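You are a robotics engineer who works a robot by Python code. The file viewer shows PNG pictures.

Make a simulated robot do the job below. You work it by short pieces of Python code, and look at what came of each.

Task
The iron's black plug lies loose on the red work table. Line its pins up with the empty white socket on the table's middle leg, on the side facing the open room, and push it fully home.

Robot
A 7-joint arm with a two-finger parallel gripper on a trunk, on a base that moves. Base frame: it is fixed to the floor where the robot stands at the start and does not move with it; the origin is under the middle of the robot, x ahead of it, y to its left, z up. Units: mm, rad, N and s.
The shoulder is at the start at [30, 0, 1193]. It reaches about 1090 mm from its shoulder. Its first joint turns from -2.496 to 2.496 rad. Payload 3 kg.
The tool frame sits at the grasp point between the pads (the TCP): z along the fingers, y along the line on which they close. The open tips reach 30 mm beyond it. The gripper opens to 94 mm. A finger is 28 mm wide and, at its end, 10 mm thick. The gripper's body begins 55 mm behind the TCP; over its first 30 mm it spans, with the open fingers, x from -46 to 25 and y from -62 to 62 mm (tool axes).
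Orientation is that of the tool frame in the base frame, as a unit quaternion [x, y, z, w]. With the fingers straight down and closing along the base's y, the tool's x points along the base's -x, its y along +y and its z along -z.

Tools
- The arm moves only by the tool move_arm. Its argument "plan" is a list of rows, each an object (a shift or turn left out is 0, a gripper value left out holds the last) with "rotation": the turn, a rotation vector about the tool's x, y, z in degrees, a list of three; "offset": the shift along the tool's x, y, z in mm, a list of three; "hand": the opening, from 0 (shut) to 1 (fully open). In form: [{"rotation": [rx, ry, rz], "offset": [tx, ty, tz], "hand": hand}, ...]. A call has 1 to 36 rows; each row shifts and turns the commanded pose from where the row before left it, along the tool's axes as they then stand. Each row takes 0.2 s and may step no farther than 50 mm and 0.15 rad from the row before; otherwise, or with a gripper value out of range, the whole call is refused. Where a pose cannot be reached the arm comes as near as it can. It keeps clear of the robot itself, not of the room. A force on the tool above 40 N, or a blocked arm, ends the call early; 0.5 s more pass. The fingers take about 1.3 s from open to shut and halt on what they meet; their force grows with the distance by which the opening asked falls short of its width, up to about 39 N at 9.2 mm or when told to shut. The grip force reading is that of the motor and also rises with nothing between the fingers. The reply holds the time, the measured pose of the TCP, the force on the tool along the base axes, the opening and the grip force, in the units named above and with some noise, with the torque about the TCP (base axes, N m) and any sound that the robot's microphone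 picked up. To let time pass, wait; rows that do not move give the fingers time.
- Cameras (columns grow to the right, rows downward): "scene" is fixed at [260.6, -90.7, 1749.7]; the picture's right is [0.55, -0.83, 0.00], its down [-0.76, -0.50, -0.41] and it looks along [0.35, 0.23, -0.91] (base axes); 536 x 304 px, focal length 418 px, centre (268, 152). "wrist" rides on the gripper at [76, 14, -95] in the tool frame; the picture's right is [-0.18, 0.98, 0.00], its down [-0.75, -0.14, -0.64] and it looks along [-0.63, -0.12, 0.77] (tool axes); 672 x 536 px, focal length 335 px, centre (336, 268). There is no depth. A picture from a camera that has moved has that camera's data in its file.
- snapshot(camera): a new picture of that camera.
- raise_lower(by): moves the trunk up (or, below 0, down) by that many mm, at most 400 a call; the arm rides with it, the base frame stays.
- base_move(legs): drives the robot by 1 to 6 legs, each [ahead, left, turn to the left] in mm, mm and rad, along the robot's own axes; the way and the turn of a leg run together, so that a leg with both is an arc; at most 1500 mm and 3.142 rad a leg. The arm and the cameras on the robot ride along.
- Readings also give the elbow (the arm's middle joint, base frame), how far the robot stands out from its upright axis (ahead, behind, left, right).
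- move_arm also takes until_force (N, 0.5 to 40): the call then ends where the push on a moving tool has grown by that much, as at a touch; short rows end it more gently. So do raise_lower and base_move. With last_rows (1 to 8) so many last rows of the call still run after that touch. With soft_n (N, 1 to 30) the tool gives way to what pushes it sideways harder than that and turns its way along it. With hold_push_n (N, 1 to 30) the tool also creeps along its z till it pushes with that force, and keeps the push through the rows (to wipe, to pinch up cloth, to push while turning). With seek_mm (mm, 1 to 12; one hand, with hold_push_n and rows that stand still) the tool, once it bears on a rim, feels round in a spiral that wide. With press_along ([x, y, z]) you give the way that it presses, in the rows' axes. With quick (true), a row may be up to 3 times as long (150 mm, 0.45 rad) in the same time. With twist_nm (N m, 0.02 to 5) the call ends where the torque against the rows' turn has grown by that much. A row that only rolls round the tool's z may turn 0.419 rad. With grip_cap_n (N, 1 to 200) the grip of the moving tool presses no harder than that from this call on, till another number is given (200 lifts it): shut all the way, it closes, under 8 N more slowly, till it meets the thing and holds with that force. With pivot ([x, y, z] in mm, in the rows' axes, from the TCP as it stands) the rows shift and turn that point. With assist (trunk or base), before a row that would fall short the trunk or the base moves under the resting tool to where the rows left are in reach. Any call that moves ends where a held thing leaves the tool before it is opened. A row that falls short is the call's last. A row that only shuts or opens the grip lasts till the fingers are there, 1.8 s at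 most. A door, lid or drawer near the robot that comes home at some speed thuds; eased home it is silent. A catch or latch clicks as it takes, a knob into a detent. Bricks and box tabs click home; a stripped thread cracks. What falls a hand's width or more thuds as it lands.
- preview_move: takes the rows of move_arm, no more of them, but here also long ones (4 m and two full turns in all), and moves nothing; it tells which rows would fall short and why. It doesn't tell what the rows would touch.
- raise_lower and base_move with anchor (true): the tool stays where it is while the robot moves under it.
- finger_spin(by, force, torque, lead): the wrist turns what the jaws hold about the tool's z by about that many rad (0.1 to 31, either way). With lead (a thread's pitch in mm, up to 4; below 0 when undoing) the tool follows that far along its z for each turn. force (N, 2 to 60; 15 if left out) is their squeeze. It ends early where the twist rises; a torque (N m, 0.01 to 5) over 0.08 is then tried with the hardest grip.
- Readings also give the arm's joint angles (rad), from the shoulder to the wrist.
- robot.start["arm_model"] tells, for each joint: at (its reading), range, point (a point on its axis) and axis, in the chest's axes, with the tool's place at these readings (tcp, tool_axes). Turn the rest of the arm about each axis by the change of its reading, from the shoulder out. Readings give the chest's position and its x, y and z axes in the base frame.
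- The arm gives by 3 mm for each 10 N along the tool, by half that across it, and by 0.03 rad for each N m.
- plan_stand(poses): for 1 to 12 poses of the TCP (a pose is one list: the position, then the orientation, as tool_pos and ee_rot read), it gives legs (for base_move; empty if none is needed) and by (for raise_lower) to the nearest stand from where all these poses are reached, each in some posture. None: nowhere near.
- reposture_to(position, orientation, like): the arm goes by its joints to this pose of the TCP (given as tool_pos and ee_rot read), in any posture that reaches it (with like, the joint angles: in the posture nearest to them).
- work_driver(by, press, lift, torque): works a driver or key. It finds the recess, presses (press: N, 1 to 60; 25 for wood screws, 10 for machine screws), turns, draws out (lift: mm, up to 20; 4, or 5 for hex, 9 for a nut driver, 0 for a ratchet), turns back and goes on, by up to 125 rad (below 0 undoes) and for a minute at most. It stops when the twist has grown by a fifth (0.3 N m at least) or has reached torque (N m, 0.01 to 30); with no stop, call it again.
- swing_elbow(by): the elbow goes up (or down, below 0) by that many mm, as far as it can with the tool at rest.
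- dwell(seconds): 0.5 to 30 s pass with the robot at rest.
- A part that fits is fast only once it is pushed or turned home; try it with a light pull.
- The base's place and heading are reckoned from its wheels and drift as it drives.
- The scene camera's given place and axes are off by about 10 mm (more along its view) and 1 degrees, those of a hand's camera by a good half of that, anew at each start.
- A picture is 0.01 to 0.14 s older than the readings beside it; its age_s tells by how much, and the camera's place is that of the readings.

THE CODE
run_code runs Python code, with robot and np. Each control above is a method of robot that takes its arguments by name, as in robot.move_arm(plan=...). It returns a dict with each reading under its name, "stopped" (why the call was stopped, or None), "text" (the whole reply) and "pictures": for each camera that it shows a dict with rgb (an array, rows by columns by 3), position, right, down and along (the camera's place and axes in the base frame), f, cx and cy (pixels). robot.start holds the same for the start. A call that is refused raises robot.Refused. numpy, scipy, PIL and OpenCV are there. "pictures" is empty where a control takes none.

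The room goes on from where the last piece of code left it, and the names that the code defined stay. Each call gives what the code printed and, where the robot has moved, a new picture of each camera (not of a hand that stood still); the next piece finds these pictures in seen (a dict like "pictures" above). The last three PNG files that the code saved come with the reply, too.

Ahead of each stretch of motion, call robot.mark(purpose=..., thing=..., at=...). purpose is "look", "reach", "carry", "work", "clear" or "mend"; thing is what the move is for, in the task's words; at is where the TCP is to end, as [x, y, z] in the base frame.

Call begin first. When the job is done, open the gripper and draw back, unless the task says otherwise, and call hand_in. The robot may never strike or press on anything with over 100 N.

Request:
begin()

```text
The code runs in /workdir/runs/start0.
t: 0.0
tool_pos: [422.0, -297.0, 1208.0]
ee_rot: [-0.001, 1.0, 0.001, -0.001]
wrist_force: [0.7, -0.6, -0.8]
moment: [-0.02, 0.02, 0.04]
width: 94.0
grip_force: 0.1
joint angles: [0.639, 0.185, 0.012, 0.431, -0.026, 0.286, -0.635]
elbow: [297.3, -205.9, 1611.6]
trunk travel left (down, up): [-284.0, 106.0]
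robot x, y, heading: [-0.2, -0.0, -0.0]
stands out: [490.0, 265.0, 235.0, 363.0]
chest position: [2.5, -1.6, 1276.4]
chest axes: [[1.0, 0.0, -0.0019], [0.0, 1.0, 0.0013], [0.0019, -0.0013, 1.0]]
at 0 s; pictures: scene, wrist
```

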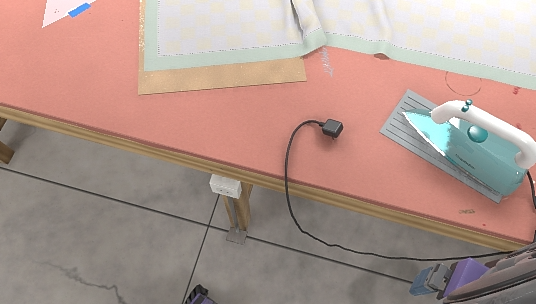

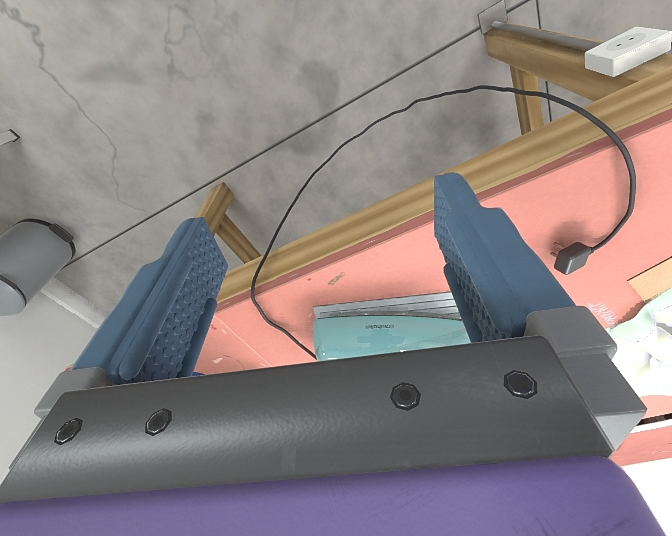

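```python
from PIL import Image
import json
s=robot.start
print({k:v for k,v in s.items() if k not in('pictures','text')})
for k,p in s['pictures'].items():
    print(k,{a:b for a,b in p.items() if a!='rgb'})
def crop(p,box,sc,name):
    im=Image.fromarray(p['rgb']).crop(box)
    im=im.resize((im.width*sc,im.height*sc),Image.BICUBIC); im.save(name)
P0=s['pictures']
crop(P0['scene'],(290,100,370,160),12,'a.png')
crop(P0['scene'],(190,155,280,255),10,'b.png')
crop(P0['wrist'],(530,0,672,300),4,'c.png')
```

```text
{'stopped': None, 't': 0.0, 'tool_pos': [422.0, -297.0, 1208.0], 'ee_rot': [-0.001, 1.0, 0.001, -0.001], 'wrist_force': [0.7, -0.6, -0.8], 'moment': [-0.02, 0.02, 0.04], 'width': 94.0, 'grip_force': 0.1, 'joint angles': [0.639, 0.185, 0.012, 0.431, -0.026, 0.286, -0.635], 'elbow': [297.3, -205.9, 1611.6], 'trunk travel left (down, up)': [-284.0, 106.0], 'robot x, y, heading': [-0.2, -0.0, -0.0], 'stands out': [490.0, 265.0, 235.0, 363.0], 'chest position': [2.5, -1.6, 1276.4], 'chest axes': [[1.0, 0.0, -0.0019], [0.0, 1.0, 0.0013], [0.0019, -0.0013, 1.0]], 'arm_model': {'at': [0.63966, 0.18553, 0.01152, 0.43075, -0.02566, 0.28693, -0.6353], 'range': [[-2.46091, 2.46091], [-0.41888, 0.64577], [-0.62832, 0.62832], [-0.29671, 0.64577], [-2.86234, 2.86234], [-0.68068, 0.68068], [-3.00197, 3.00197]], 'point': [[27.7, 1.6, -84.1], [57.3, -20.4, 131.6], [114.4, -63.9, 247.5], [292.8, -202.2, 335.0], [334.5, -232.9, 290.7], [417.5, -294.0, 128.7], [417.6, -294.1, 68.7]], 'axis': [[0.0019, -0.0013, -1.0], [1.7906, 2.407, 0.0002], [1.3643, -1.0148, -1.053], [2.426, 3.1793, 0.0792], [0.6123, -0.451, -0.6494], [1.7799, 2.415, 0.0008], [0.0026, -0.0016, -1.0]], 'slides': [False, False, False, False, False, False, False], 'tcp': [418.0, -294.3, -66.3], 'tool_axes': [[-1.0, -0.0001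, -0.0026], [-0.0001, 1.0, -0.0016], [0.0026, -0.0016, -1.0]]}}
scene {'position': array([ 260.6,  -90.7, 1749.7]), 'right': array([ 0.5509, -0.8346,  0.    ]), 'down': array([-0.7599, -0.5016, -0.4135]), 'along': array([ 0.3451,  0.2278, -0.9105]), 'f': 417.6, 'cx': 268.0, 'cy': 152.0, 'age_s': 0.101}
wrist {'position': array([ 346.8, -283.7, 1301.4]), 'right': array([1.852e-01, 9.827e-01, 7.000e-04]), 'down': array([ 0.7544, -0.1426,  0.6407]), 'along': array([ 0.6298, -0.1181, -0.7678]), 'f': 335.1, 'cx': 336.0, 'cy': 268.0, 'age_s': 0.087}
at 0 s; pictures: a.png, b.png, c.png
```

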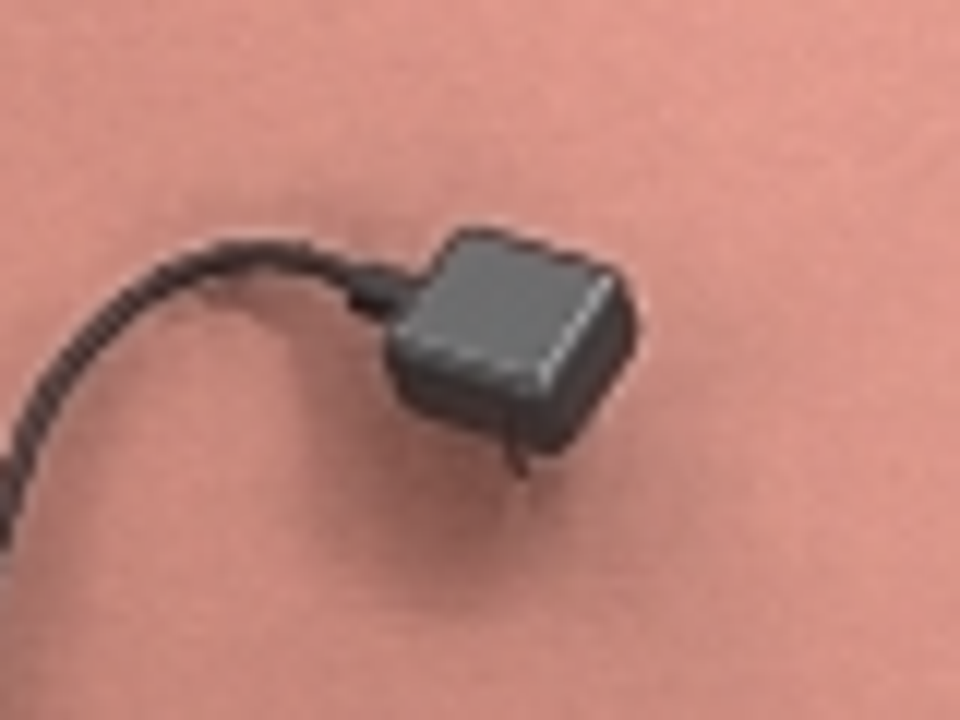

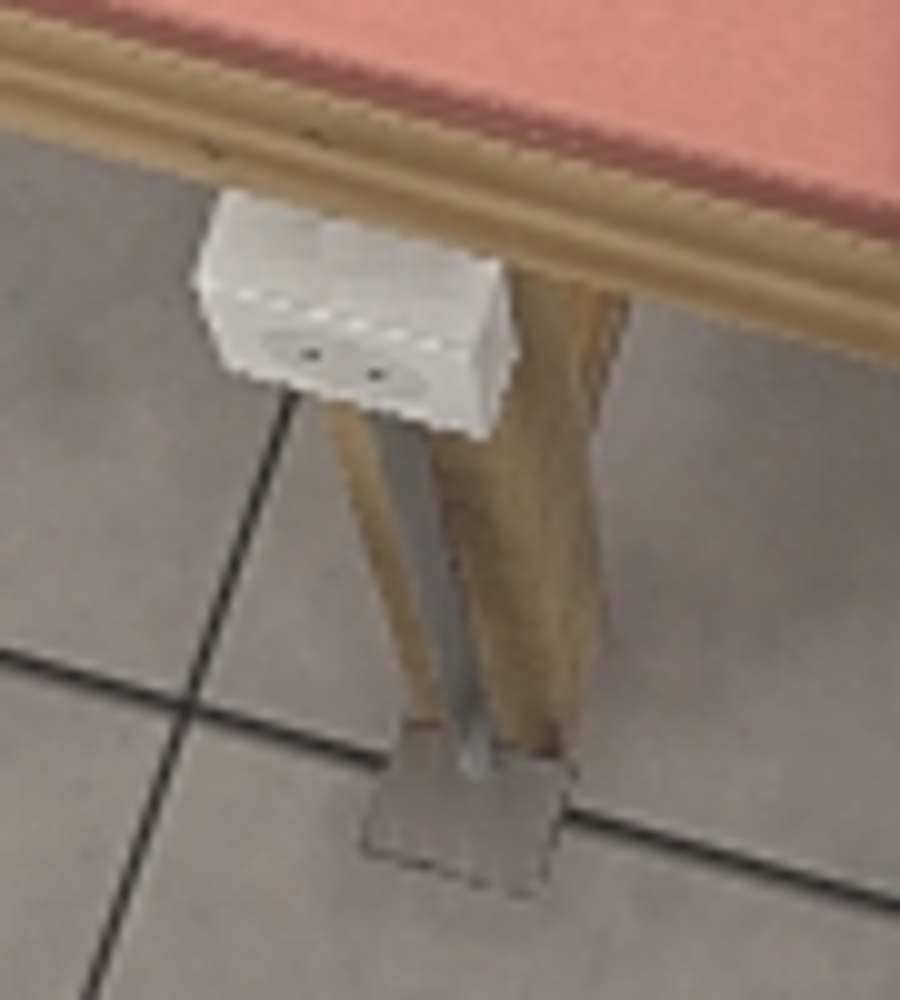

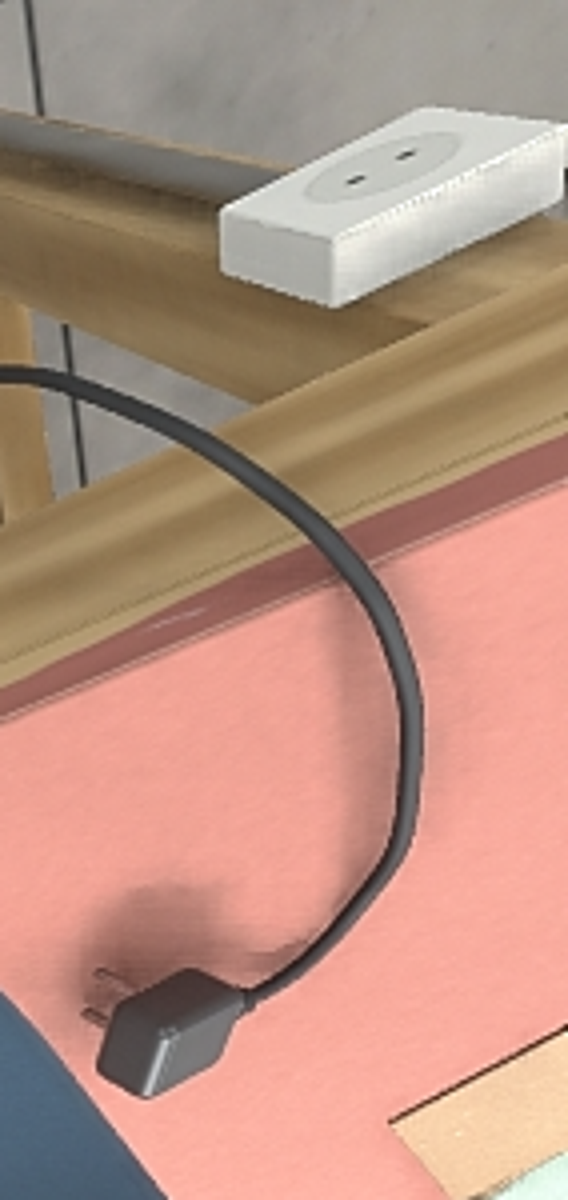

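```python
from scipy.spatial.transform import Rotation as Rot
np.set_printoptions(precision=3,suppress=True)
def ray(p,u,v):
    d=np.array(p['along'])+np.array(p['right'])*(u-p['cx'])/p['f']+np.array(p['down'])*(v-p['cy'])/p['f']
    return np.array(p['position'],float),d/np.linalg.norm(d)
def tri(*obs):
    A=np.zeros((3,3));b=np.zeros(3);rs=[]
    for p,u,v in obs:
        o,d=ray(p,u,v);M=np.eye(3)-np.outer(d,d);A+=M;b+=M@o;rs.append((o,M))
    x=np.linalg.solve(A,b)
    return x,[round(float(np.linalg.norm(M@(x-o))),1) for o,M in rs]
def proj(p,X):
    d=np.array(X,float)-p['position'];z=d@p['along']
    return np.stack([p['cx']+p['f']*(d@p['right'])/z,p['cy']+p['f']*(d@p['down'])/z],-1)
def onz(p,u,v,z):
    o,d=ray(p,u,v);return o+d*(z-o[2])/d[2]
def avg(cam,n=6):
    ps=[robot.snapshot(camera=cam)['pictures'][cam] for i in range(n)]
    p=dict(ps[-1]);p['rgb']=np.mean([q['rgb'] for q in ps],0).round().astype(np.uint8)
    for k in('position','right','down','along'): p[k]=np.mean([q[k] for q in ps],0)
    return p
S0=avg('scene');W0=avg('wrist')
print({a:b for a,b in W0.items() if a!='rgb'})
print('hole1',tri((S0,190+31.2,155+35.4),(W0,530+406/4,154/4)))
print('hole2',tri((S0,190+37.7,155+37.4),(W0,530+357/4,180/4)))
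print('sock top front right',tri((S0,190+47.5,155+35.3),(W0,530+333/4,238/4)))
print('sock top front left',tri((S0,190+20,155+28),(W0,530+563/4,125/4)))
print('sock bot front right',tri((S0,190+48,155+43.8),(W0,530+222/4,209/4)))
print('sock bot front left',tri((S0,190+22.5,155+37),(W0,530+425/4,107/4)))
print('plug top corner near',tri((S0,290+542/12,100+385/12),(W0,530+168/4,1032/4)))
print('plug top corner far',tri((S0,290+612/12,100+275/12),(W0,530+148/4,1095/4)))
print('pin tip',tri((S0,290+525/12,100+475/12),(W0,530+97/4,972/4)))
print('relief',tri((S0,290+352/12,100+285/12),(W0,530+248/4,1000/4)))
crop(S0,(300,105,360,155),16,'a.png')
crop(W0,(540,225,610,285),14,'b.png')
crop(S0,(0,0,536,304),3,'c.png')
```

```text
{'position': array([ 346.8, -283.7, 1301.4]), 'right': array([0.185, 0.983, 0.001]), 'down': array([ 0.754, -0.143,  0.641]), 'along': array([ 0.63 , -0.118, -0.768]), 'f': 335.1, 'cx': 336.0, 'cy': 268.0, 'age_s': 0.087}
hole1 (array([531.901, 266.118, 518.886]), [5.6, 5.6])
hole2 (array([537.879, 245.025, 520.771]), [5.0, 5.0])
sock top front right (array([550.084, 212.923, 563.29 ]), [4.6, 4.6])
sock top front left (array([520.071, 291.573, 574.802]), [5.3, 5.3])
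sock bot front right (array([553.678, 222.194, 456.115]), [4.7, 4.7])
sock bot front left (array([522.123, 298.732, 475.506]), [5.4, 5.4])
plug top corner near (array([719.952,  18.172, 893.968]), [8.2, 8.2])
plug top corner far (array([747.939,  17.161, 896.98 ]), [9.8, 9.8])
pin tip (array([726.845,  17.453, 844.328]), [8.5, 8.5])
relief (array([732.749,  64.617, 867.773]), [8.5, 8.5])
at 0 s; pictures: a.png, b.png, c.png
```

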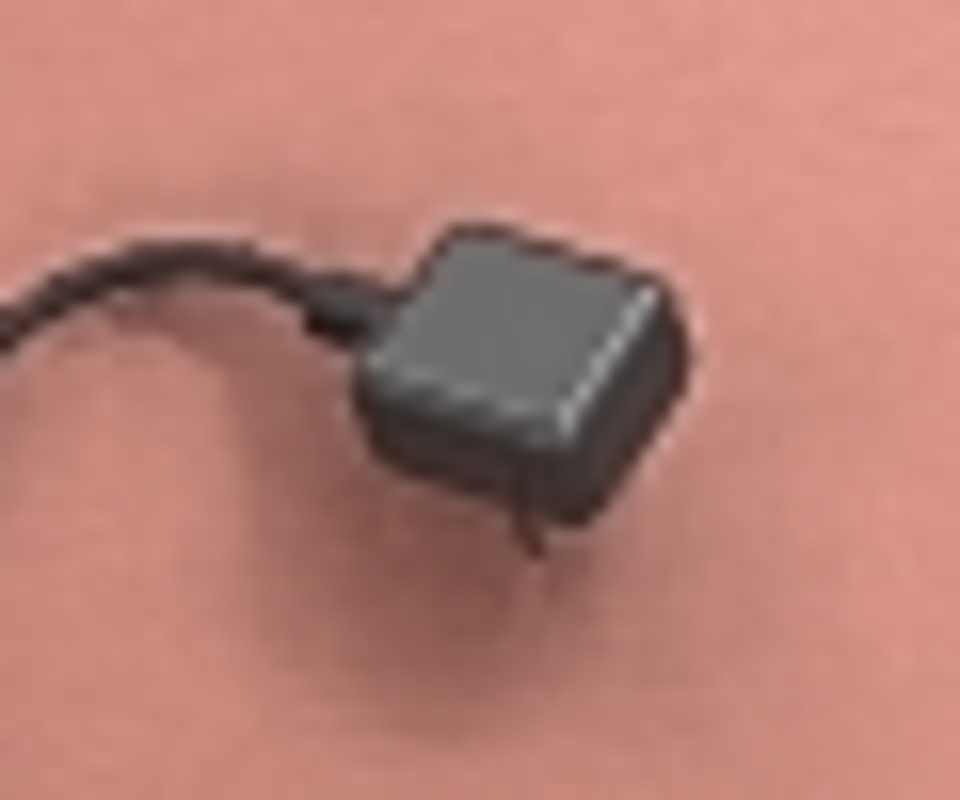

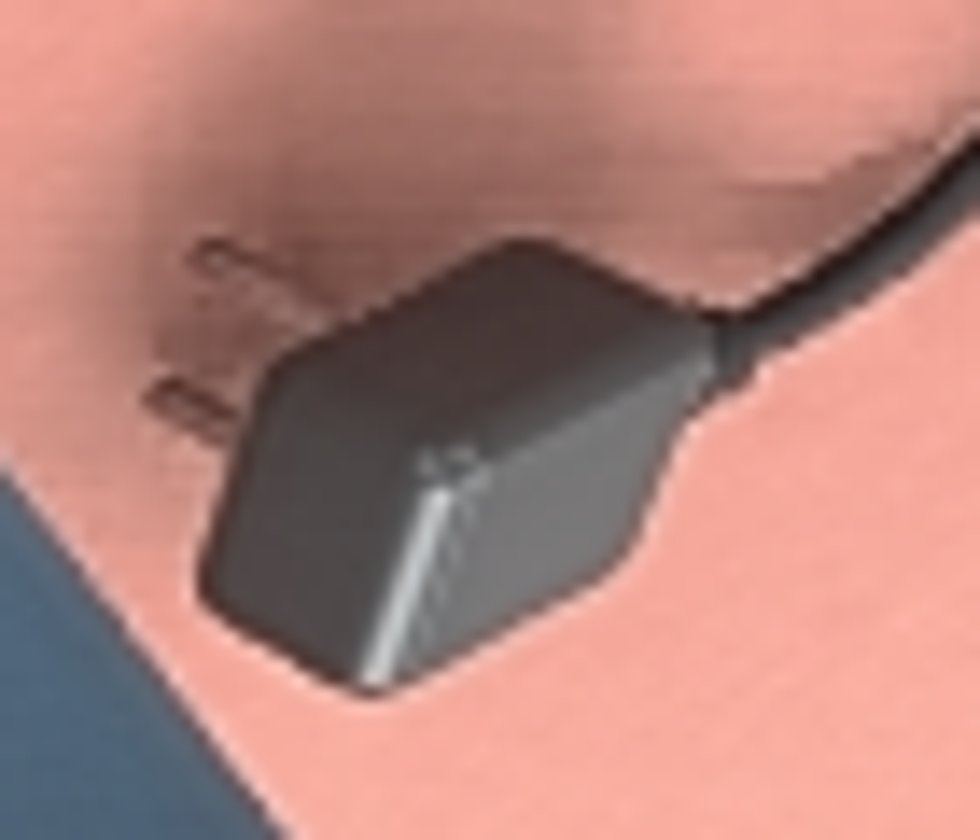

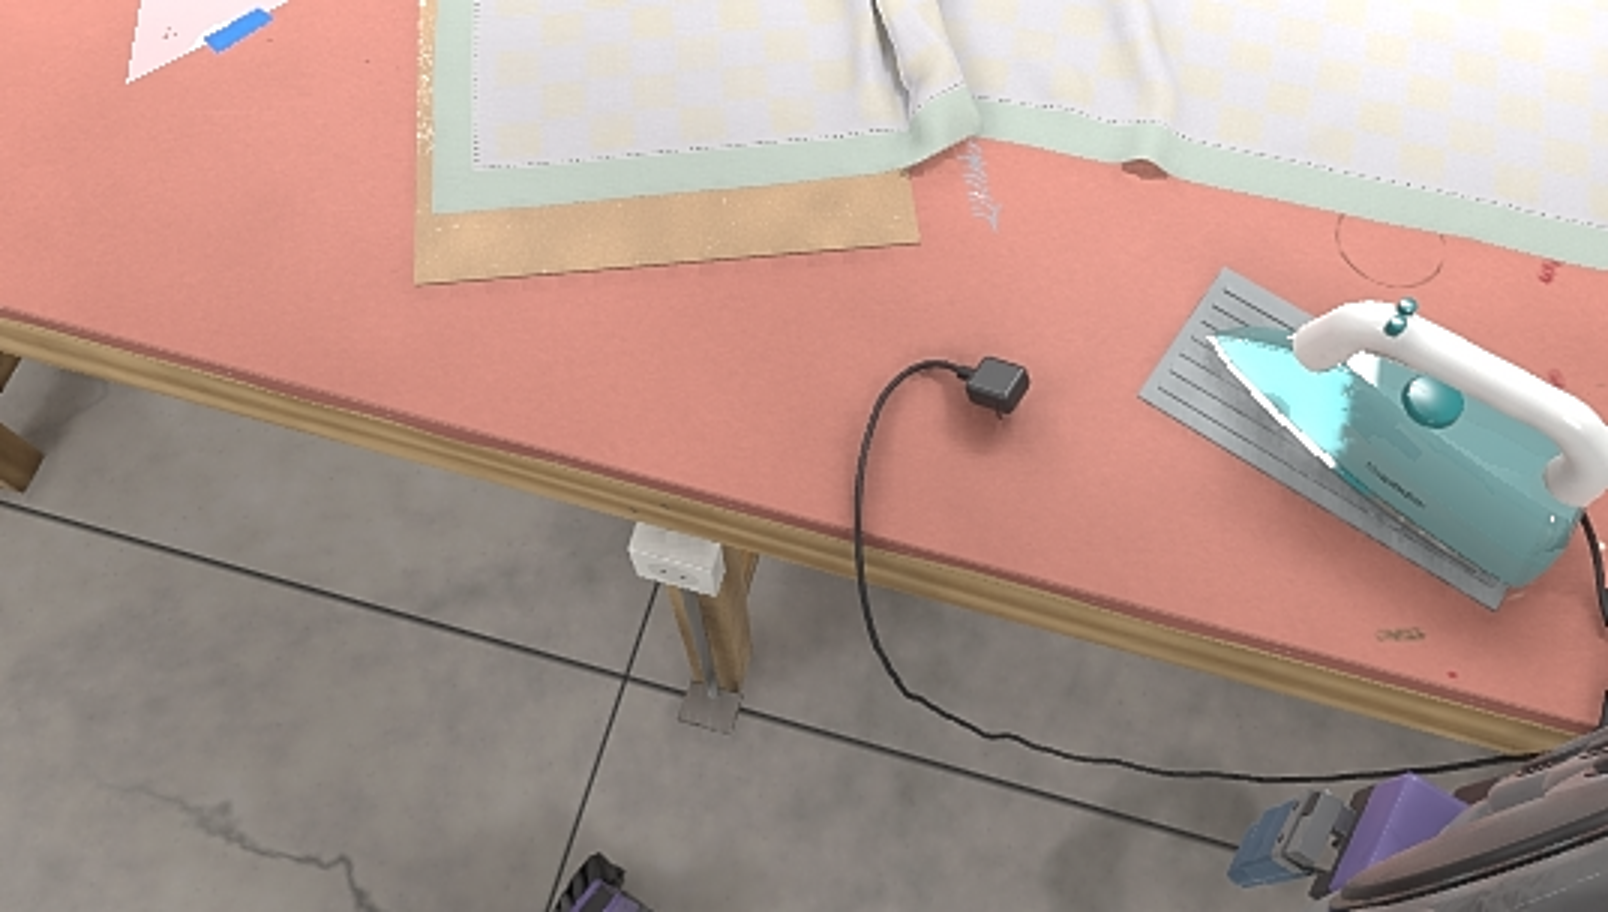

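```python
print('card corner',tri((S0,919/3,242/3),(W0,530+390/4,1122/4)))
zt=845
e1=onz(S0,0,308/3,zt);e2=onz(S0,1590/3,720/3,zt);print(e1,e2,np.degrees(np.arctan2(*(e1-e2)[[1,0]]))-90)
e1=onz(W0,530,300*722/1200,zt);e2=onz(W0,672,483/4,zt);print(e1,e2,np.degrees(np.arctan2(*(e2-e1)[[1,0]]))-90)
e1=onz(S0,0,502/3,0);e2=onz(S0,1235/3,848/3,0);print(e1,e2,np.degrees(np.arctan2(*(e1-e2)[[1,0]]))-90)
print('iron tip',onz(S0,1207/3,340/3,860),'rear',onz(S0,1520/3,585/3,860),'handle',onz(S0,1310/3,340/3,980),onz(S0,1590/3,450/3,980))
print('foot plate',onz(S0,710/3,710/3,0), onz(W0,492,17,0))
print('wheel',onz(S0,600/3,860/3,100))
def R_from(z,x):
    z=np.array(z,float);z/=np.linalg.norm(z);x=np.array(x,float);x=x-z*(x@z);x/=np.linalg.norm(x)
    return np.stack([x,np.cross(z,x),z],1)
def pose(p,R): return [float(a) for a in p]+[float(a) for a in Rot.from_matrix(R).as_quat()]
a=np.radians(19);nin=np.array([np.cos(a),np.sin(a),0])
sock=np.array([535,255,520.])
for gx in([0,-1,0],[0,1,0]):
  for ux in([0,0,1],[0,0,-1]):
    Rg=R_from([0,0,-1],gx);Ri=R_from(nin,ux)
    ps=[pose([735,35,890],Rg),pose([735,35,1000],Rg),pose(sock-nin*150,Ri),pose(sock-nin*30,Ri)]
    for nm,q in(('all',ps),('grasp',ps[:2]),('ins',ps[2:])):
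        r=robot.plan_stand(poses=q);print(gx,ux,nm,r['text'])
```

```text
card corner (array([829.543, 158.086, 854.18 ]), [8.7, 8.7])
[345.987 773.073 845.   ] [ 741.771 -454.82   845.   ] 17.86555405363721
[610.492 -45.39  845.   ] [557.452 121.023 845.   ] 17.678493906050775
[ 191.895 1317.473    0.   ] [ 760.084 -454.606    0.   ] 17.777622958798986
iron tip [865.157 -84.814 860.   ] rear [ 803.622 -371.535  860.   ] handle [ 823.585 -146.16   980.   ] [ 848.873 -339.287  980.   ]
foot plate [524.019 241.392   0.   ] [504.286 181.815   0.   ]
wheel [276.947 228.459 100.   ]
[0, -1, 0] [0, 0, 1] all legs: None
by: None
[0, -1, 0] [0, 0, 1] grasp legs: []
by: -100.0
[0, -1, 0] [0, 0, 1] ins legs: None
by: None
[0, -1, 0] [0, 0, -1] all legs: None
by: None
[0, -1, 0] [0, 0, -1] grasp legs: []
by: -100.0
[0, -1, 0] [0, 0, -1] ins legs: None
by: None
[0, 1, 0] [0, 0, 1] all legs: None
by: None
[0, 1, 0] [0, 0, 1] grasp legs: []
by: -100.0
[0, 1, 0] [0, 0, 1] ins legs: None
by: None
[0, 1, 0] [0, 0, -1] all legs: None
by: None
[0, 1, 0] [0, 0, -1] grasp legs: []
by: -100.0
[0, 1, 0] [0, 0, -1] ins legs: None
by: None
at 0 s; pictures: scene, wrist
```

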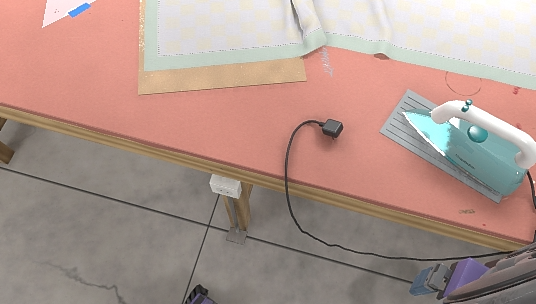

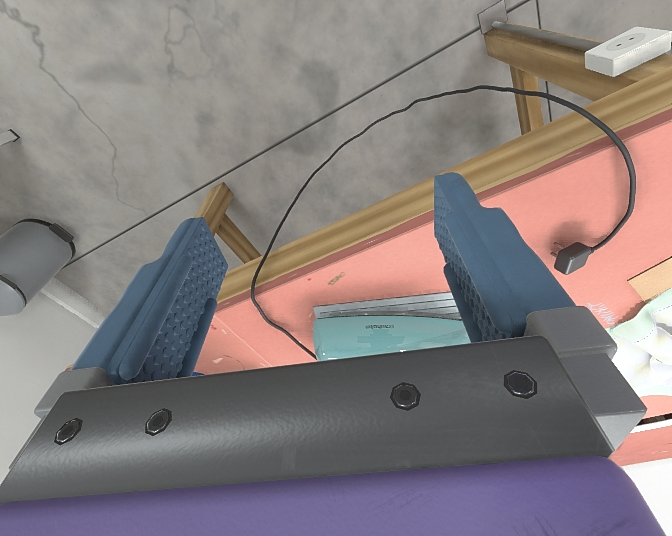

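```python
crop(W0,(460,0,672,100),7,'a.png')
crop(W0,(230,220,480,370),6,'b.png')
crop(W0,(0,0,260,260),5,'c.png')
```

```text
at 0 s; pictures: a.png, b.png, c.png
```

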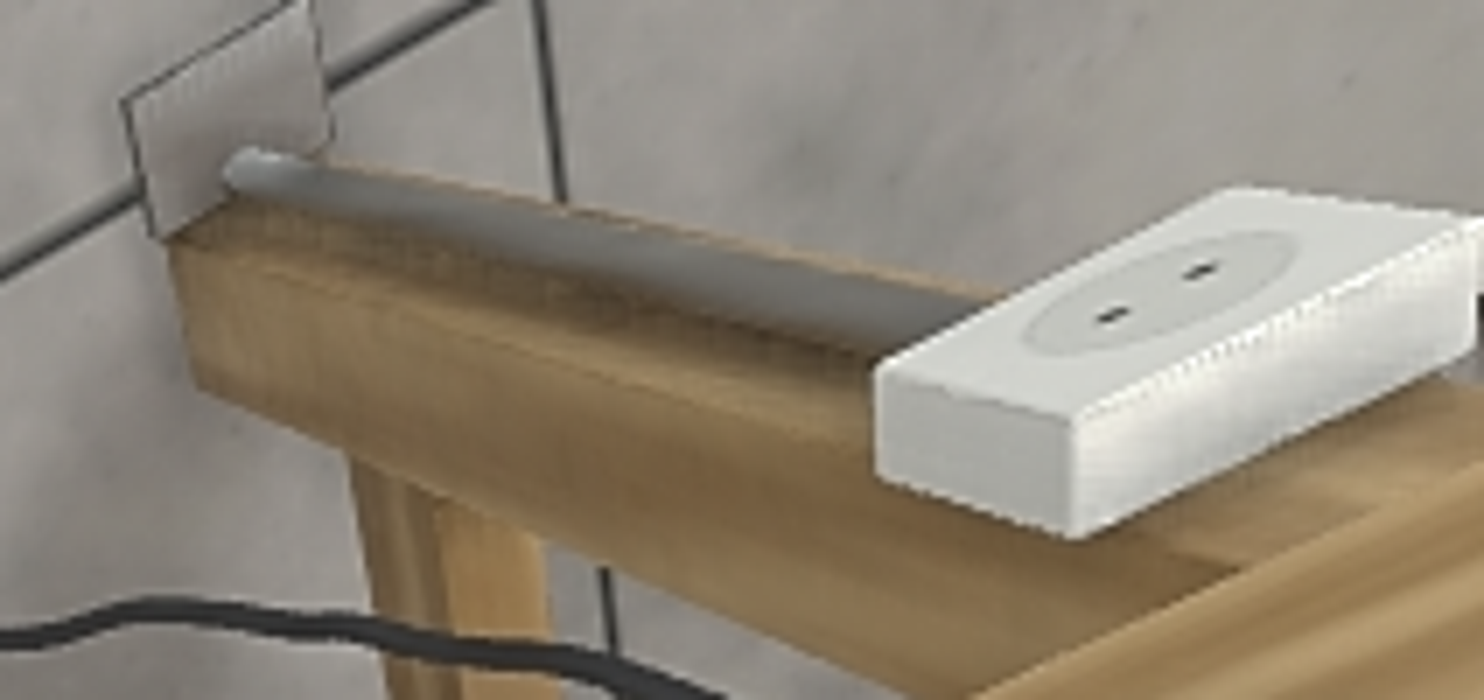

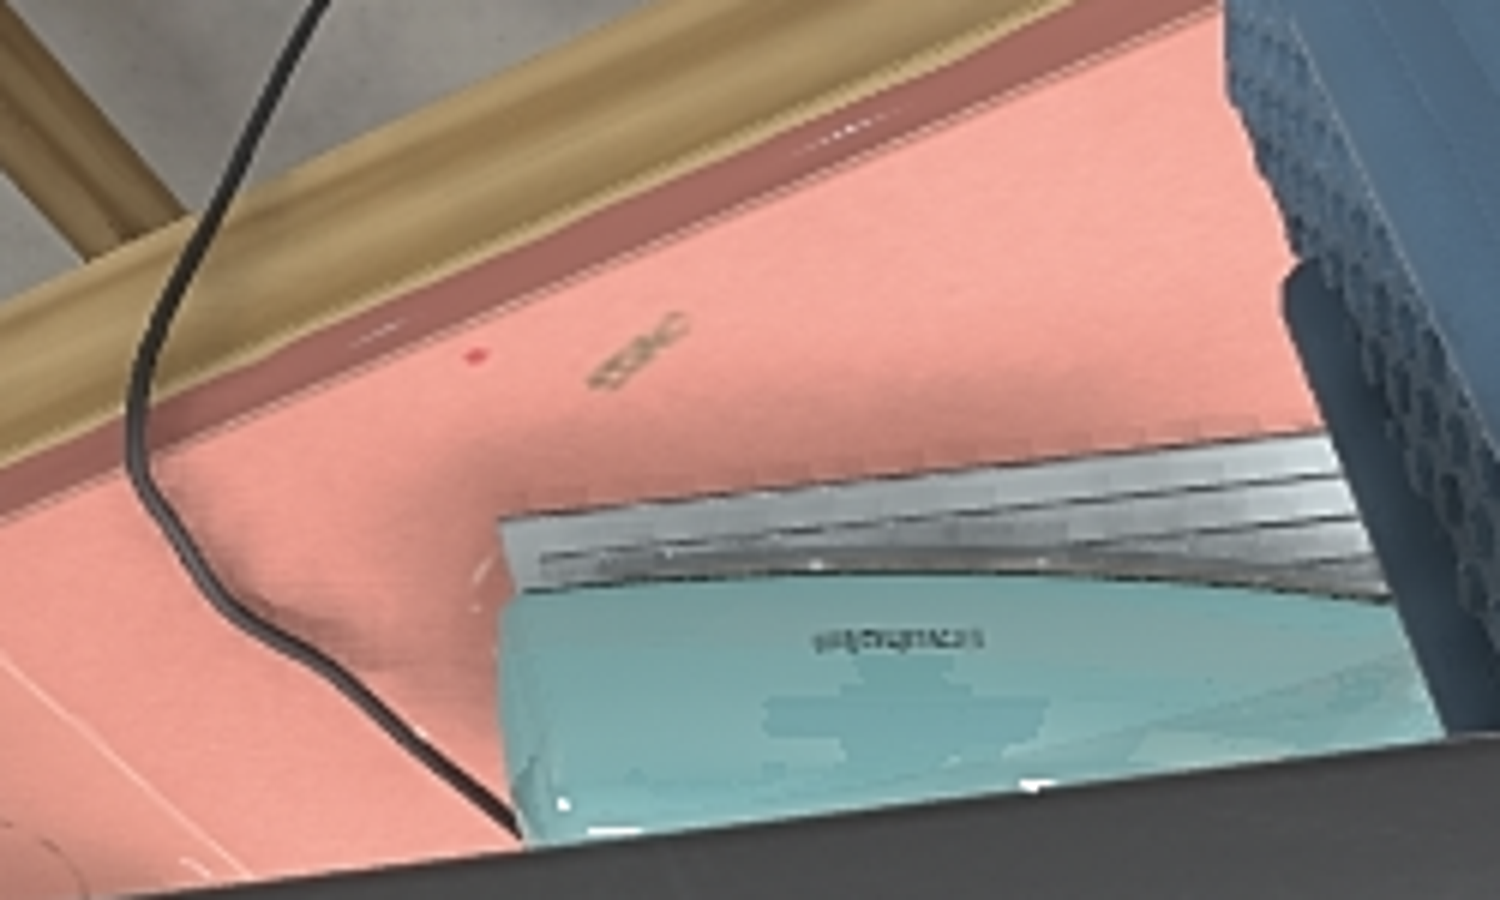

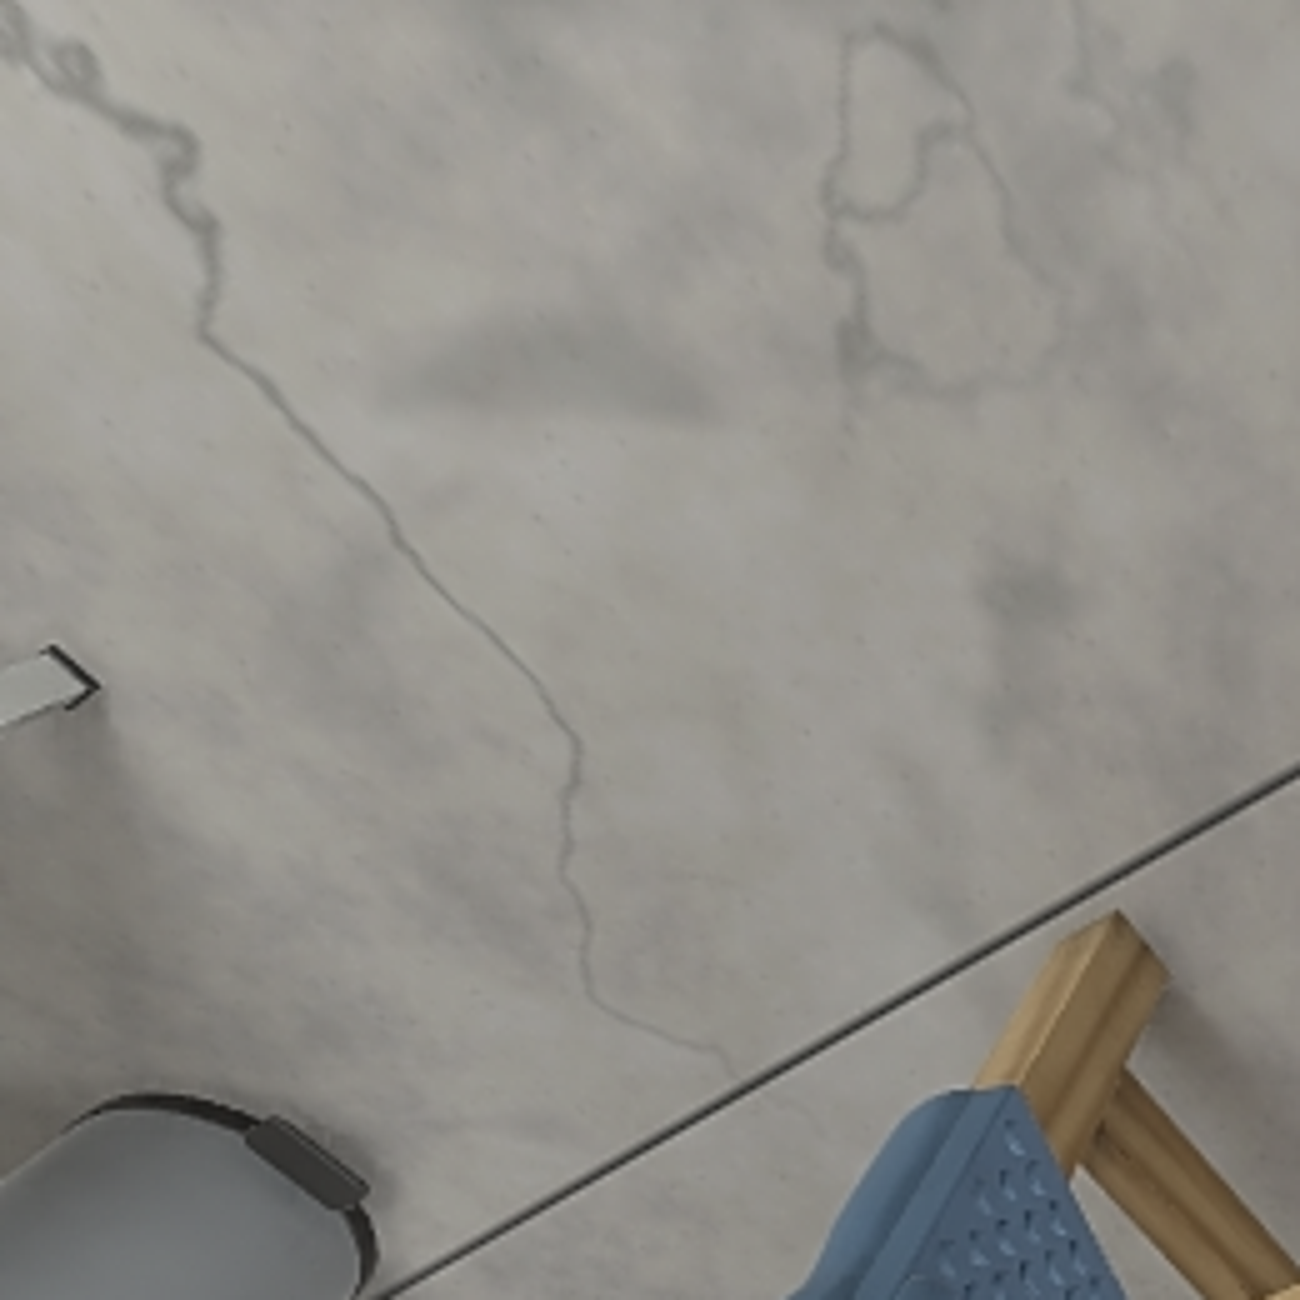

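```python
from scipy.optimize import least_squares
def adj(p,d):
    q=dict(p);R=Rot.from_rotvec(d[3:]).as_matrix()
    q['position']=p['position']+d[:3]
    for k in('right','down','along'): q[k]=R@p[k]
    return q
w7=lambda x,y:(460+x/7,y/7)
s10=lambda x,y:(190+x/10,155+y/10)
w6=lambda x,y:(230+x/6,220+y/6)
obs={ # name:(scene,wrist,kind)
'pl1':(s10(540,897),w7(122,102),'f'),'pl2':(s10(360,850),w7(308,-5),'f'),'pl3':(s10(578,765),w7(152,238),'f'),
'card':((919/3,242/3),(530+390/4,1122/4),'t'),'dot':((1452/3,674/3),w6(476,356),'t'),'smudge':((1401/3,635/3),w6(638,352),'t'),'mat':((1498/3,611/3),w6(499,520),'x'),
'pin':((300+540/16,105+553/16),(540+198/14,225+252/14),'t'),
'h1':(s10(312,354),w7(1200,271),'x'),'h2':(s10(377,374),w7(1113,315),'x'),
'tr':(s10(475,353),w7(1073,420),'x'),'tl':(s10(198,280),w7(1478,217),'x'),'br':(s10(482,438),w7(876,368),'x'),'bl':(s10(225,370),w7(1232,186),'x'),
}
names=list(obs)
def f(x):
    S=adj(S0,x[:6]);W=adj(W0,x[6:12]);zt=x[12];X=x[13:].reshape(-1,3)
    r=[x[:3]/8,x[3:6]/0.012,x[6:9]/4,x[9:12]/0.007]
    for n,P in zip(names,X):
        a,b,k=obs[n];r+=[(proj(S,P)-a)/0.4,(proj(W,P)-b)/0.4]
        if k=='f':r.append([P[2]-2])
        if k=='t':r.append([P[2]-zt])
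    return np.concatenate(r)
x0=np.r_[np.zeros(12),850,np.concatenate([tri((S0,*obs[n][0]),(W0,*obs[n][1]))[0] for n in names])]
res=least_squares(f,x0,x_scale='jac');x=res.x
print(res.cost,x[:3],np.degrees(x[3:6]),x[6:9],np.degrees(x[9:12]),x[12])
for n,P in zip(names,x[13:].reshape(-1,3)):print(n,P)
print(np.round(res.fun,1))
AM=s['arm_model'];q0=np.array(AM['at']);AX=np.array(AM['axis']);PT=np.array(AM['point']);RG=np.array(AM['range'])
print(np.linalg.norm(AX,axis=1),np.degrees(RG*np.linalg.norm(AX,axis=1)[:,None]),np.degrees(q0*np.linalg.norm(AX,axis=1)))
```

```text
11.658379506323582 [  0.614 -16.601  15.034] [-1.227  0.613 -0.348] [-0.154  4.15  -4.558] [ 0.082 -0.366  0.061] 905.7956482230105
pl1 [496.852 141.339   2.005]
pl2 [472.941 216.589   2.051]
pl3 [550.827 159.124   1.994]
card [784.088 110.228 905.417]
dot [ 686.427 -384.017  905.789]
smudge [ 692.998 -342.527  905.856]
mat [ 745.874 -392.414  908.547]
pin [683.628 -22.063 906.121]
h1 [505.458 195.192 623.549]
h2 [510.204 175.339 627.184]
tr [520.925 146.473 666.885]
tl [496.445 223.206 664.626]
br [522.006 149.419 582.085]
bl [496.976 224.318 583.767]
[ 0.1 -2.1  1.9 -1.8  0.9 -0.5 -0.   1.  -1.1  0.2 -0.9  0.2 -0.2  0.3
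  0.   0.2  0.  -0.1 -0.7 -0.4 -0.3  0.1 -0.4  0.7  0.2  0.5 -0.   0.1
  0.5  0.2  0.4 -0.4  1.   0.3  0.8 -0.4 -0.   0.3 -0.1  0.1 -0.2  0.1
 -0.6 -0.2 -0.5  0.2 -0.6 -0.2 -0.4 -0.   0.3 -0.1  0.2  0.   0.1  0.
 -0.  -0.  -0.  -0.2  0.2  0.   0.1 -0.3  0.4  0.   0.3  0.5 -0.7 -0.1
 -0.5  0.4 -0.6 -0.1 -0.4]
[1. 3. 2. 4. 1. 3. 1.] [[-141.     141.   ]
 [ -72.     110.999]
 [ -72.      72.   ]
 [ -68.     147.998]
 [-164.003  164.003]
 [-117.002  117.002]
 [-172.001  172.001]] [ 36.65  31.89   1.32  98.72  -1.47  49.32 -36.4 ]
at 0 s; pictures: none, as the robot has not moved
```

```python
Sc=adj(S0,x[:6]);Wc=adj(W0,x[6:12])
print('plug top corner near',tri((Sc,290+542/12,100+385/12),(Wc,530+168/4,1032/4)))
print('plug top corner far',tri((Sc,290+612/12,100+275/12),(Wc,530+148/4,1095/4)))
print('plug top corner cordside',tri((Sc,300+372/16,105+365/16),(Wc,540+705/14,225+352/14)))
print('relief',tri((Sc,290+352/12,100+285/12),(Wc,530+248/4,1000/4)))
print('pins',onz(Wc,540+198/14,225+252/14,906),onz(Wc,540+155/14,225+392/14,906))
print('iron tip',onz(Sc,1207/3,340/3,915),'rear',onz(Sc,1520/3,585/3,915),'handle',onz(Sc,1310/3,340/3,1030),onz(Sc,1590/3,450/3,1030))
a=np.radians(17.8);nin=np.array([np.cos(a),np.sin(a),0]);lat=np.array([-np.sin(a),np.cos(a),0]);up=np.array([0,0,1.])
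sock=np.array([508,185,625.])
for gx in([0,-1,0],):
  for ux in([0,0,1],[0,0,-1]):
   for tilt in(0,15,30,45):
    t=np.radians(tilt)
    Rg=R_from([0,0,-1],gx);Ri=R_from(nin*np.cos(t)-up*np.sin(t),ux)
    ps=[pose([692,-10,945],Rg),pose([692,-10,1050],Rg),pose(sock-nin*130,Ri),pose(sock-nin*25,Ri)]
    for nm,q in(('all',ps),('ins',ps[2:])):
        r=robot.plan_stand(poses=q);print(gx,ux,tilt,nm,r['text'].replace('\n',' '))
```

```text
plug top corner near (array([680.148, -19.881, 946.983]), [0.9, 0.9])
plug top corner far (array([706.843, -20.012, 948.099]), [0.3, 0.3])
plug top corner cordside (array([679.856,   8.428, 936.978]), [0.9, 0.9])
relief (array([692.28 ,  22.544, 922.41 ]), [0.1, 0.1])
pins [683.815 -21.788 906.   ] [702.249 -22.079 906.   ]
iron tip [ 825.463 -123.307  915.   ] rear [ 769.35  -396.995  915.   ] handle [ 787.233 -178.837 1030.   ] [ 812.896 -363.486 1030.   ]
[0, -1, 0] [0, 0, 1] 0 all legs: None by: None
[0, -1, 0] [0, 0, 1] 0 ins legs: None by: None
[0, -1, 0] [0, 0, 1] 15 all legs: [[0.0, -150.0, 0.0]] by: -200.0
[0, -1, 0] [0, 0, 1] 15 ins legs: [[-75.0, -75.0, 0.0]] by: -200.0
[0, -1, 0] [0, 0, 1] 30 all legs: [[0.0, -75.0, 0.0]] by: -200.0
[0, -1, 0] [0, 0, 1] 30 ins legs: [[0.0, -75.0, 0.0]] by: -200.0
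[0, -1, 0] [0, 0, 1] 45 all legs: [] by: -100.0
[0, -1, 0] [0, 0, 1] 45 ins legs: [] by: -100.0
[0, -1, 0] [0, 0, -1] 0 all legs: None by: None
[0, -1, 0] [0, 0, -1] 0 ins legs: None by: None
[0, -1, 0] [0, 0, -1] 15 all legs: [[0.0, -150.0, 0.0]] by: -200.0
[0, -1, 0] [0, 0, -1] 15 ins legs: [[-75.0, -75.0, 0.0]] by: -200.0
[0, -1, 0] [0, 0, -1] 30 all legs: [[0.0, -75.0, 0.0]] by: -200.0
[0, -1, 0] [0, 0, -1] 30 ins legs: [[0.0, -75.0, 0.0]] by: -200.0
[0, -1, 0] [0, 0, -1] 45 all legs: [] by: -100.0
[0, -1, 0] [0, 0, -1] 45 ins legs: [] by: -100.0
at 0 s; pictures: scene, wrist
```

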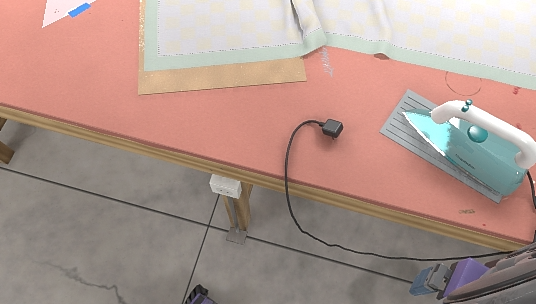

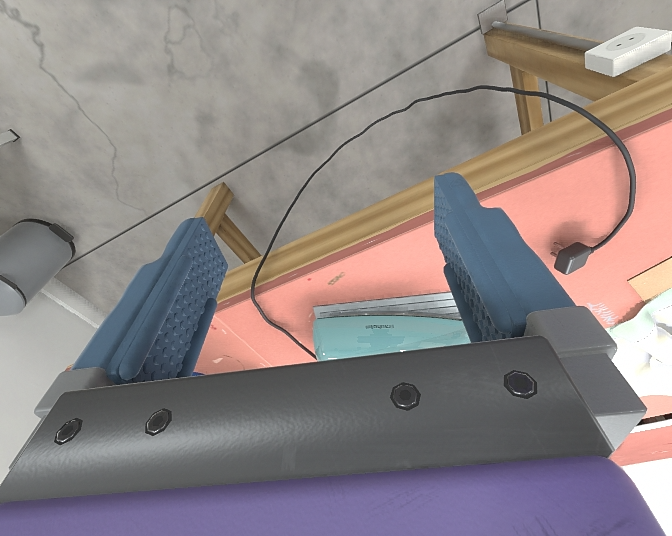

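```python
SC=np.linalg.norm(AX,axis=1);TC0=np.array(AM['tcp']);TR0=np.array(AM['tool_axes']).T
def fk(q,full=False):
    R=np.eye(3);t=np.zeros(3);pts=[]
    for i in range(7):
        pts.append(R@PT[i]+t)
        Ri=Rot.from_rotvec(AX[i]*(q[i]-q0[i])).as_matrix()
        t=t+R@(PT[i]-Ri@PT[i]);R=R@Ri
    if full: return R@TC0+t,R@TR0,np.array(pts)
    return R@TC0+t,R@TR0
CH0=np.array(s['chest position'])
def ik(p,R,qi,base=(0,0,0),dz=0,w=0.5,qref=None):
    Rb=Rot.from_rotvec([0,0,base[2]]).as_matrix();c=CH0+[base[0],base[1],dz]
    pl=Rb.T@(np.array(p)-c);Rl=Rb.T@R
    qr=np.array(qi if qref is None else qref)
    def f(q):
        a,b=fk(q);return np.r_[a-pl,300*Rot.from_matrix(b@Rl.T).as_rotvec(),w*(q-qr)*SC]
    r=least_squares(f,np.clip(qi,RG[:,0]+1e-3,RG[:,1]-1e-3),bounds=(RG[:,0],RG[:,1]))
    return r.x,np.linalg.norm(r.fun[:6])
dg=lambda q:np.degrees(np.array(q)*SC).round(0)
Rg=R_from([0,np.sin(.1),-np.cos(.1)],[0,-1,0])
for dz in(0,-50,-100,-200,-280):
    for z in (950,1050):
        q,e=ik([692,-5,z],Rg,np.radians([0,60,0,70,0,50,-90])/SC,dz=dz);print('grasp',z,dz,dg(q),round(e,1))
t=np.radians(25);Ri=R_from(nin*np.cos(t)-up*np.sin(t),up)
for base in[(0,-75,0),(0,-150,0),(-75,-75,0),(-75,-150,0),(0,-250,0),(50,-250,0),(-150,0,0)]:
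  for dz in(-200,-270):
    for d in(130,35):
        q,e=ik(sock-nin*d+up*8,Ri,np.radians([-35,100,0,60,10,-45,-150])/SC,base=base,dz=dz);print(base,dz,d,dg(q),round(e,1))
```

```text
grasp 950 0 [  2.  90.   1.  11.   6.  74. -94.] 52.1
grasp 1050 0 [  2.  81.   1.  11.   6.  86. -93.] 23.9
grasp 950 -50 [  2.  85.   1.  11.   6.  80. -93.] 36.4
grasp 1050 -50 [  2.  77.   1.  11.   6.  91. -93.] 14.6
grasp 950 -100 [  2.  81.   1.  11.   6.  86. -93.] 23.9
grasp 1050 -100 [  2.  72.   1.  11.   5.  96. -92.] 8.6
grasp 950 -200 [  2.  72.   1.  11.   5.  96. -92.] 8.6
grasp 1050 -200 [  2.  63.   1.  11.   6. 105. -91.] 6.8
grasp 950 -280 [  2.  65.   1.  11.   5. 104. -91.] 6.1
grasp 1050 -280 [  2.  56.   1.  11.   6. 112. -91.] 14.9
(0, -75, 0) -200 130 [ -62.  109.   25.   71.   16.  -60. -172.] 0.0
(0, -75, 0) -200 35 [ -68.  111.   36.   47.   13.  -37. -172.] 5.3
(0, -75, 0) -270 130 [ -87.   97.   72.   80.   -6.  -58. -172.] 0.0
(0, -75, 0) -270 35 [ -77.   96.   59.   64.   -4.  -42. -172.] 0.0
(0, -150, 0) -200 130 [ -90.  111.   45.   57.   26.  -42. -172.] 11.0
(0, -150, 0) -200 35 [ -77.  111.   40.   40.   17.  -27. -172.] 32.5
(0, -150, 0) -270 130 [-102.  100.   72.   65.    9.  -43. -172.] 11.0
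(0, -150, 0) -270 35 [ -97.  106.   66.   42.   13.  -21. -172.] 13.4
(-75, -75, 0) -200 130 [ -60.  110.   32.   56.   10.  -46. -172.] 0.0
(-75, -75, 0) -200 35 [ -52.  111.   26.   33.    6.  -25. -172.] 17.9
(-75, -75, 0) -270 130 [ -72.   95.   60.   71.   -9.  -50. -172.] 0.0
(-75, -75, 0) -270 35 [ -61.   98.   43.   51.   -3.  -32. -172.] 0.0
(-75, -150, 0) -200 130 [ -78.  111.   41.   45.   18.  -33. -172.] 19.0
(-75, -150, 0) -200 35 [ -60.  111.   29.   27.   10.  -17. -172.] 45.7
(-75, -150, 0) -270 130 [-104.  107.   72.   46.   14.  -24. -172.] 1.5
(-75, -150, 0) -270 35 [ -77.  106.   49.   29.    9.  -14. -172.] 17.2
(0, -250, 0) -200 130 [ -94.  109.   46.   48.   27.  -32. -172.] 56.1
(0, -250, 0) -200 35 [ -78.  109.   37.   32.   18.  -19. -172.] 77.9
(0, -250, 0) -270 130 [-108.  102.   68.   51.   17.  -29. -172.] 46.6
(0, -250, 0) -270 35 [ -90.  102.   54.   36.   12.  -16. -172.] 56.7
(50, -250, 0) -200 130 [ -99.  108.   45.   56.   32.  -39. -172.] 53.5
(50, -250, 0) -200 35 [ -87.  109.   42.   40.   23.  -25. -172.] 72.7
(50, -250, 0) -270 130 [-109.   99.   65.   62.   20.  -40. -172.] 49.6
(50, -250, 0) -270 35 [-100.  101.   61.   43.   15.  -22. -172.] 57.0
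(-150, 0, 0) -200 130 [ -30.  109.   15.   49.   -6.  -42. -172.] 0.0
(-150, 0, 0) -200 35 [ -20.  111.    4.   24.   -7.  -18. -172.] 23.3
(-150, 0, 0) -270 130 [ -41.   94.   36.   71.  -18.  -50. -172.] 0.0
(-150, 0, 0) -270 35 [ -27.   97.   14.   47.   -9.  -30. -172.] 0.0
at 0 s; pictures: none, as the robot has not moved
```

```python
from scipy.spatial.transform import Slerp
def rows_between(p0,R0,p1,R1,n=None,step=40,ang=0.12,hand=None):
    p0=np.array(p0,float);p1=np.array(p1,float)
    th=Rot.from_matrix(R0.T@R1).magnitude()
    if n is None:n=max(1,int(np.ceil(max(np.linalg.norm(p1-p0)/step,th/ang))))
    sl=Slerp([0,1],Rot.from_matrix([R0,R1]))
    return poses2rows(p0,R0,[(p0+(p1-p0)*k/n,sl(k/n).as_matrix()) for k in range(1,n+1)],hand)
def poses2rows(p,R,ps,hand=None):
    out=[]
    for i,(pn,Rn) in enumerate(ps):
        r={'offset':[float(v) for v in R.T@(pn-p)],'rotation':[float(v) for v in np.degrees(Rot.from_matrix(R.T@Rn).as_rotvec())]}
        if hand is not None:r['hand']=float(hand if np.isscalar(hand) else hand[i])
        out.append(r);p,R=pn,Rn
    return out
pc=np.array(s['tool_pos']);Rc=Rot.from_quat(s['ee_rot']).as_matrix()
rows=rows_between(pc,Rc,[692,-20,1060],Rg)+rows_between([692,-20,1060],Rg,[692,-5,950],Rg)
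r=robot.preview_move(plan=rows);print({k:v for k,v in r.items() if k!='pictures'})
```

```text
{'stopped': None, 'text': 'every row is in reach', 'every row is in reach': ''}
at 0 s; pictures: scene, wrist
```

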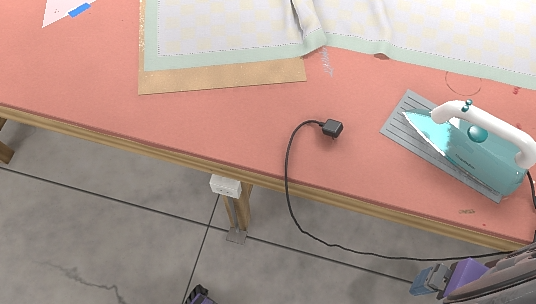

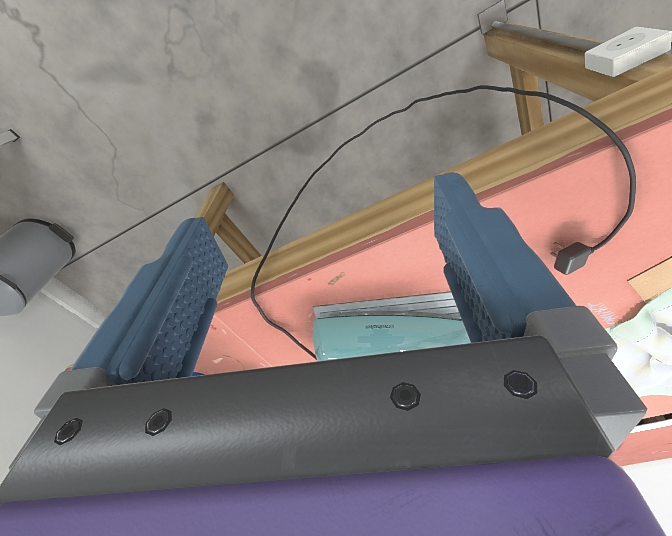

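```python
def Rins(tilt,sgn=1):
    t=np.radians(tilt);return R_from(nin*np.cos(t)-up*np.sin(t),up*sgn)
def trial(base,dz,tilt,sgn=1,dzs=0):
    sh=-np.array([base[0],base[1],dz])
    Ri=Rins(tilt,sgn);Rgg=Rg if sgn>0 else R_from([0,0,-1],[0,1,0])
    way=[(np.array([692,-20,1060.]),Rgg),(sock-nin*130+up*330+sh,Rins(75,sgn)),(sock-nin*120+up*(10+dzs)+sh,Ri),(sock-nin*60+up*(10+dzs)+sh,Ri),(sock-nin*15+up*(10+dzs)+sh,Ri)]
    if sgn>0: way[1]=(way[1][0],Rot.from_rotvec([0,0,-0.6]).as_matrix()@way[1][1])
    return robot.preview_move(plan=poses2rows(pc,Rc,way))['text']
for sgn in(1,-1):
 for base in[(0,0),(0,-75),(0,-150),(-75,-75),(-100,0)]:
  for dz in(-250,):
    print(sgn,base,dz,trial(base,dz,25,sgn))
```

```text
1 (0, 0) -250 would fall short: row 3, 4, 5 (row 3: joint 4 at its end (1 is at the shoulder); short by 286.0 mm and 0.925 rad; another posture of the arm reaches the last pose; with assist the robot looks for a place from which the rows are in reach)
1 (0, -75) -250 would fall short: row 3, 4 (row 3: joint 4 at its end (1 is at the shoulder); short by 230.0 mm and 0.75 rad; another posture of the arm reaches the last pose; with assist the robot looks for a place from which the rows are in reach)
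1 (0, -150) -250 every row is in reach
1 (-75, -75) -250 every row is in reach
1 (-100, 0) -250 would fall short: row 5 (row 5: joint 7 at its end (1 is at the shoulder); short by 20.0 mm and 0.0 rad; another posture of the arm reaches the last pose; with assist the robot looks for a place from which the rows are in reach)
-1 (0, 0) -250 would fall short: row 3, 4, 5 (row 3: joint 4 at its end (1 is at the shoulder); short by 303.0 mm and 0.838 rad; another posture of the arm reaches the last pose; with assist the robot looks for a place from which the rows are in reach)
-1 (0, -75) -250 would fall short: row 3, 4, 5 (row 3: joint 4 at its end (1 is at the shoulder); short by 263.0 mm and 0.716 rad; another posture of the arm reaches the last pose; with assist the robot looks for a place from which the rows are in reach)
-1 (0, -150) -250 every row is in reach
-1 (-75, -75) -250 every row is in reach
-1 (-100, 0) -250 every row is in reach
at 0 s; pictures: scene, wrist
```

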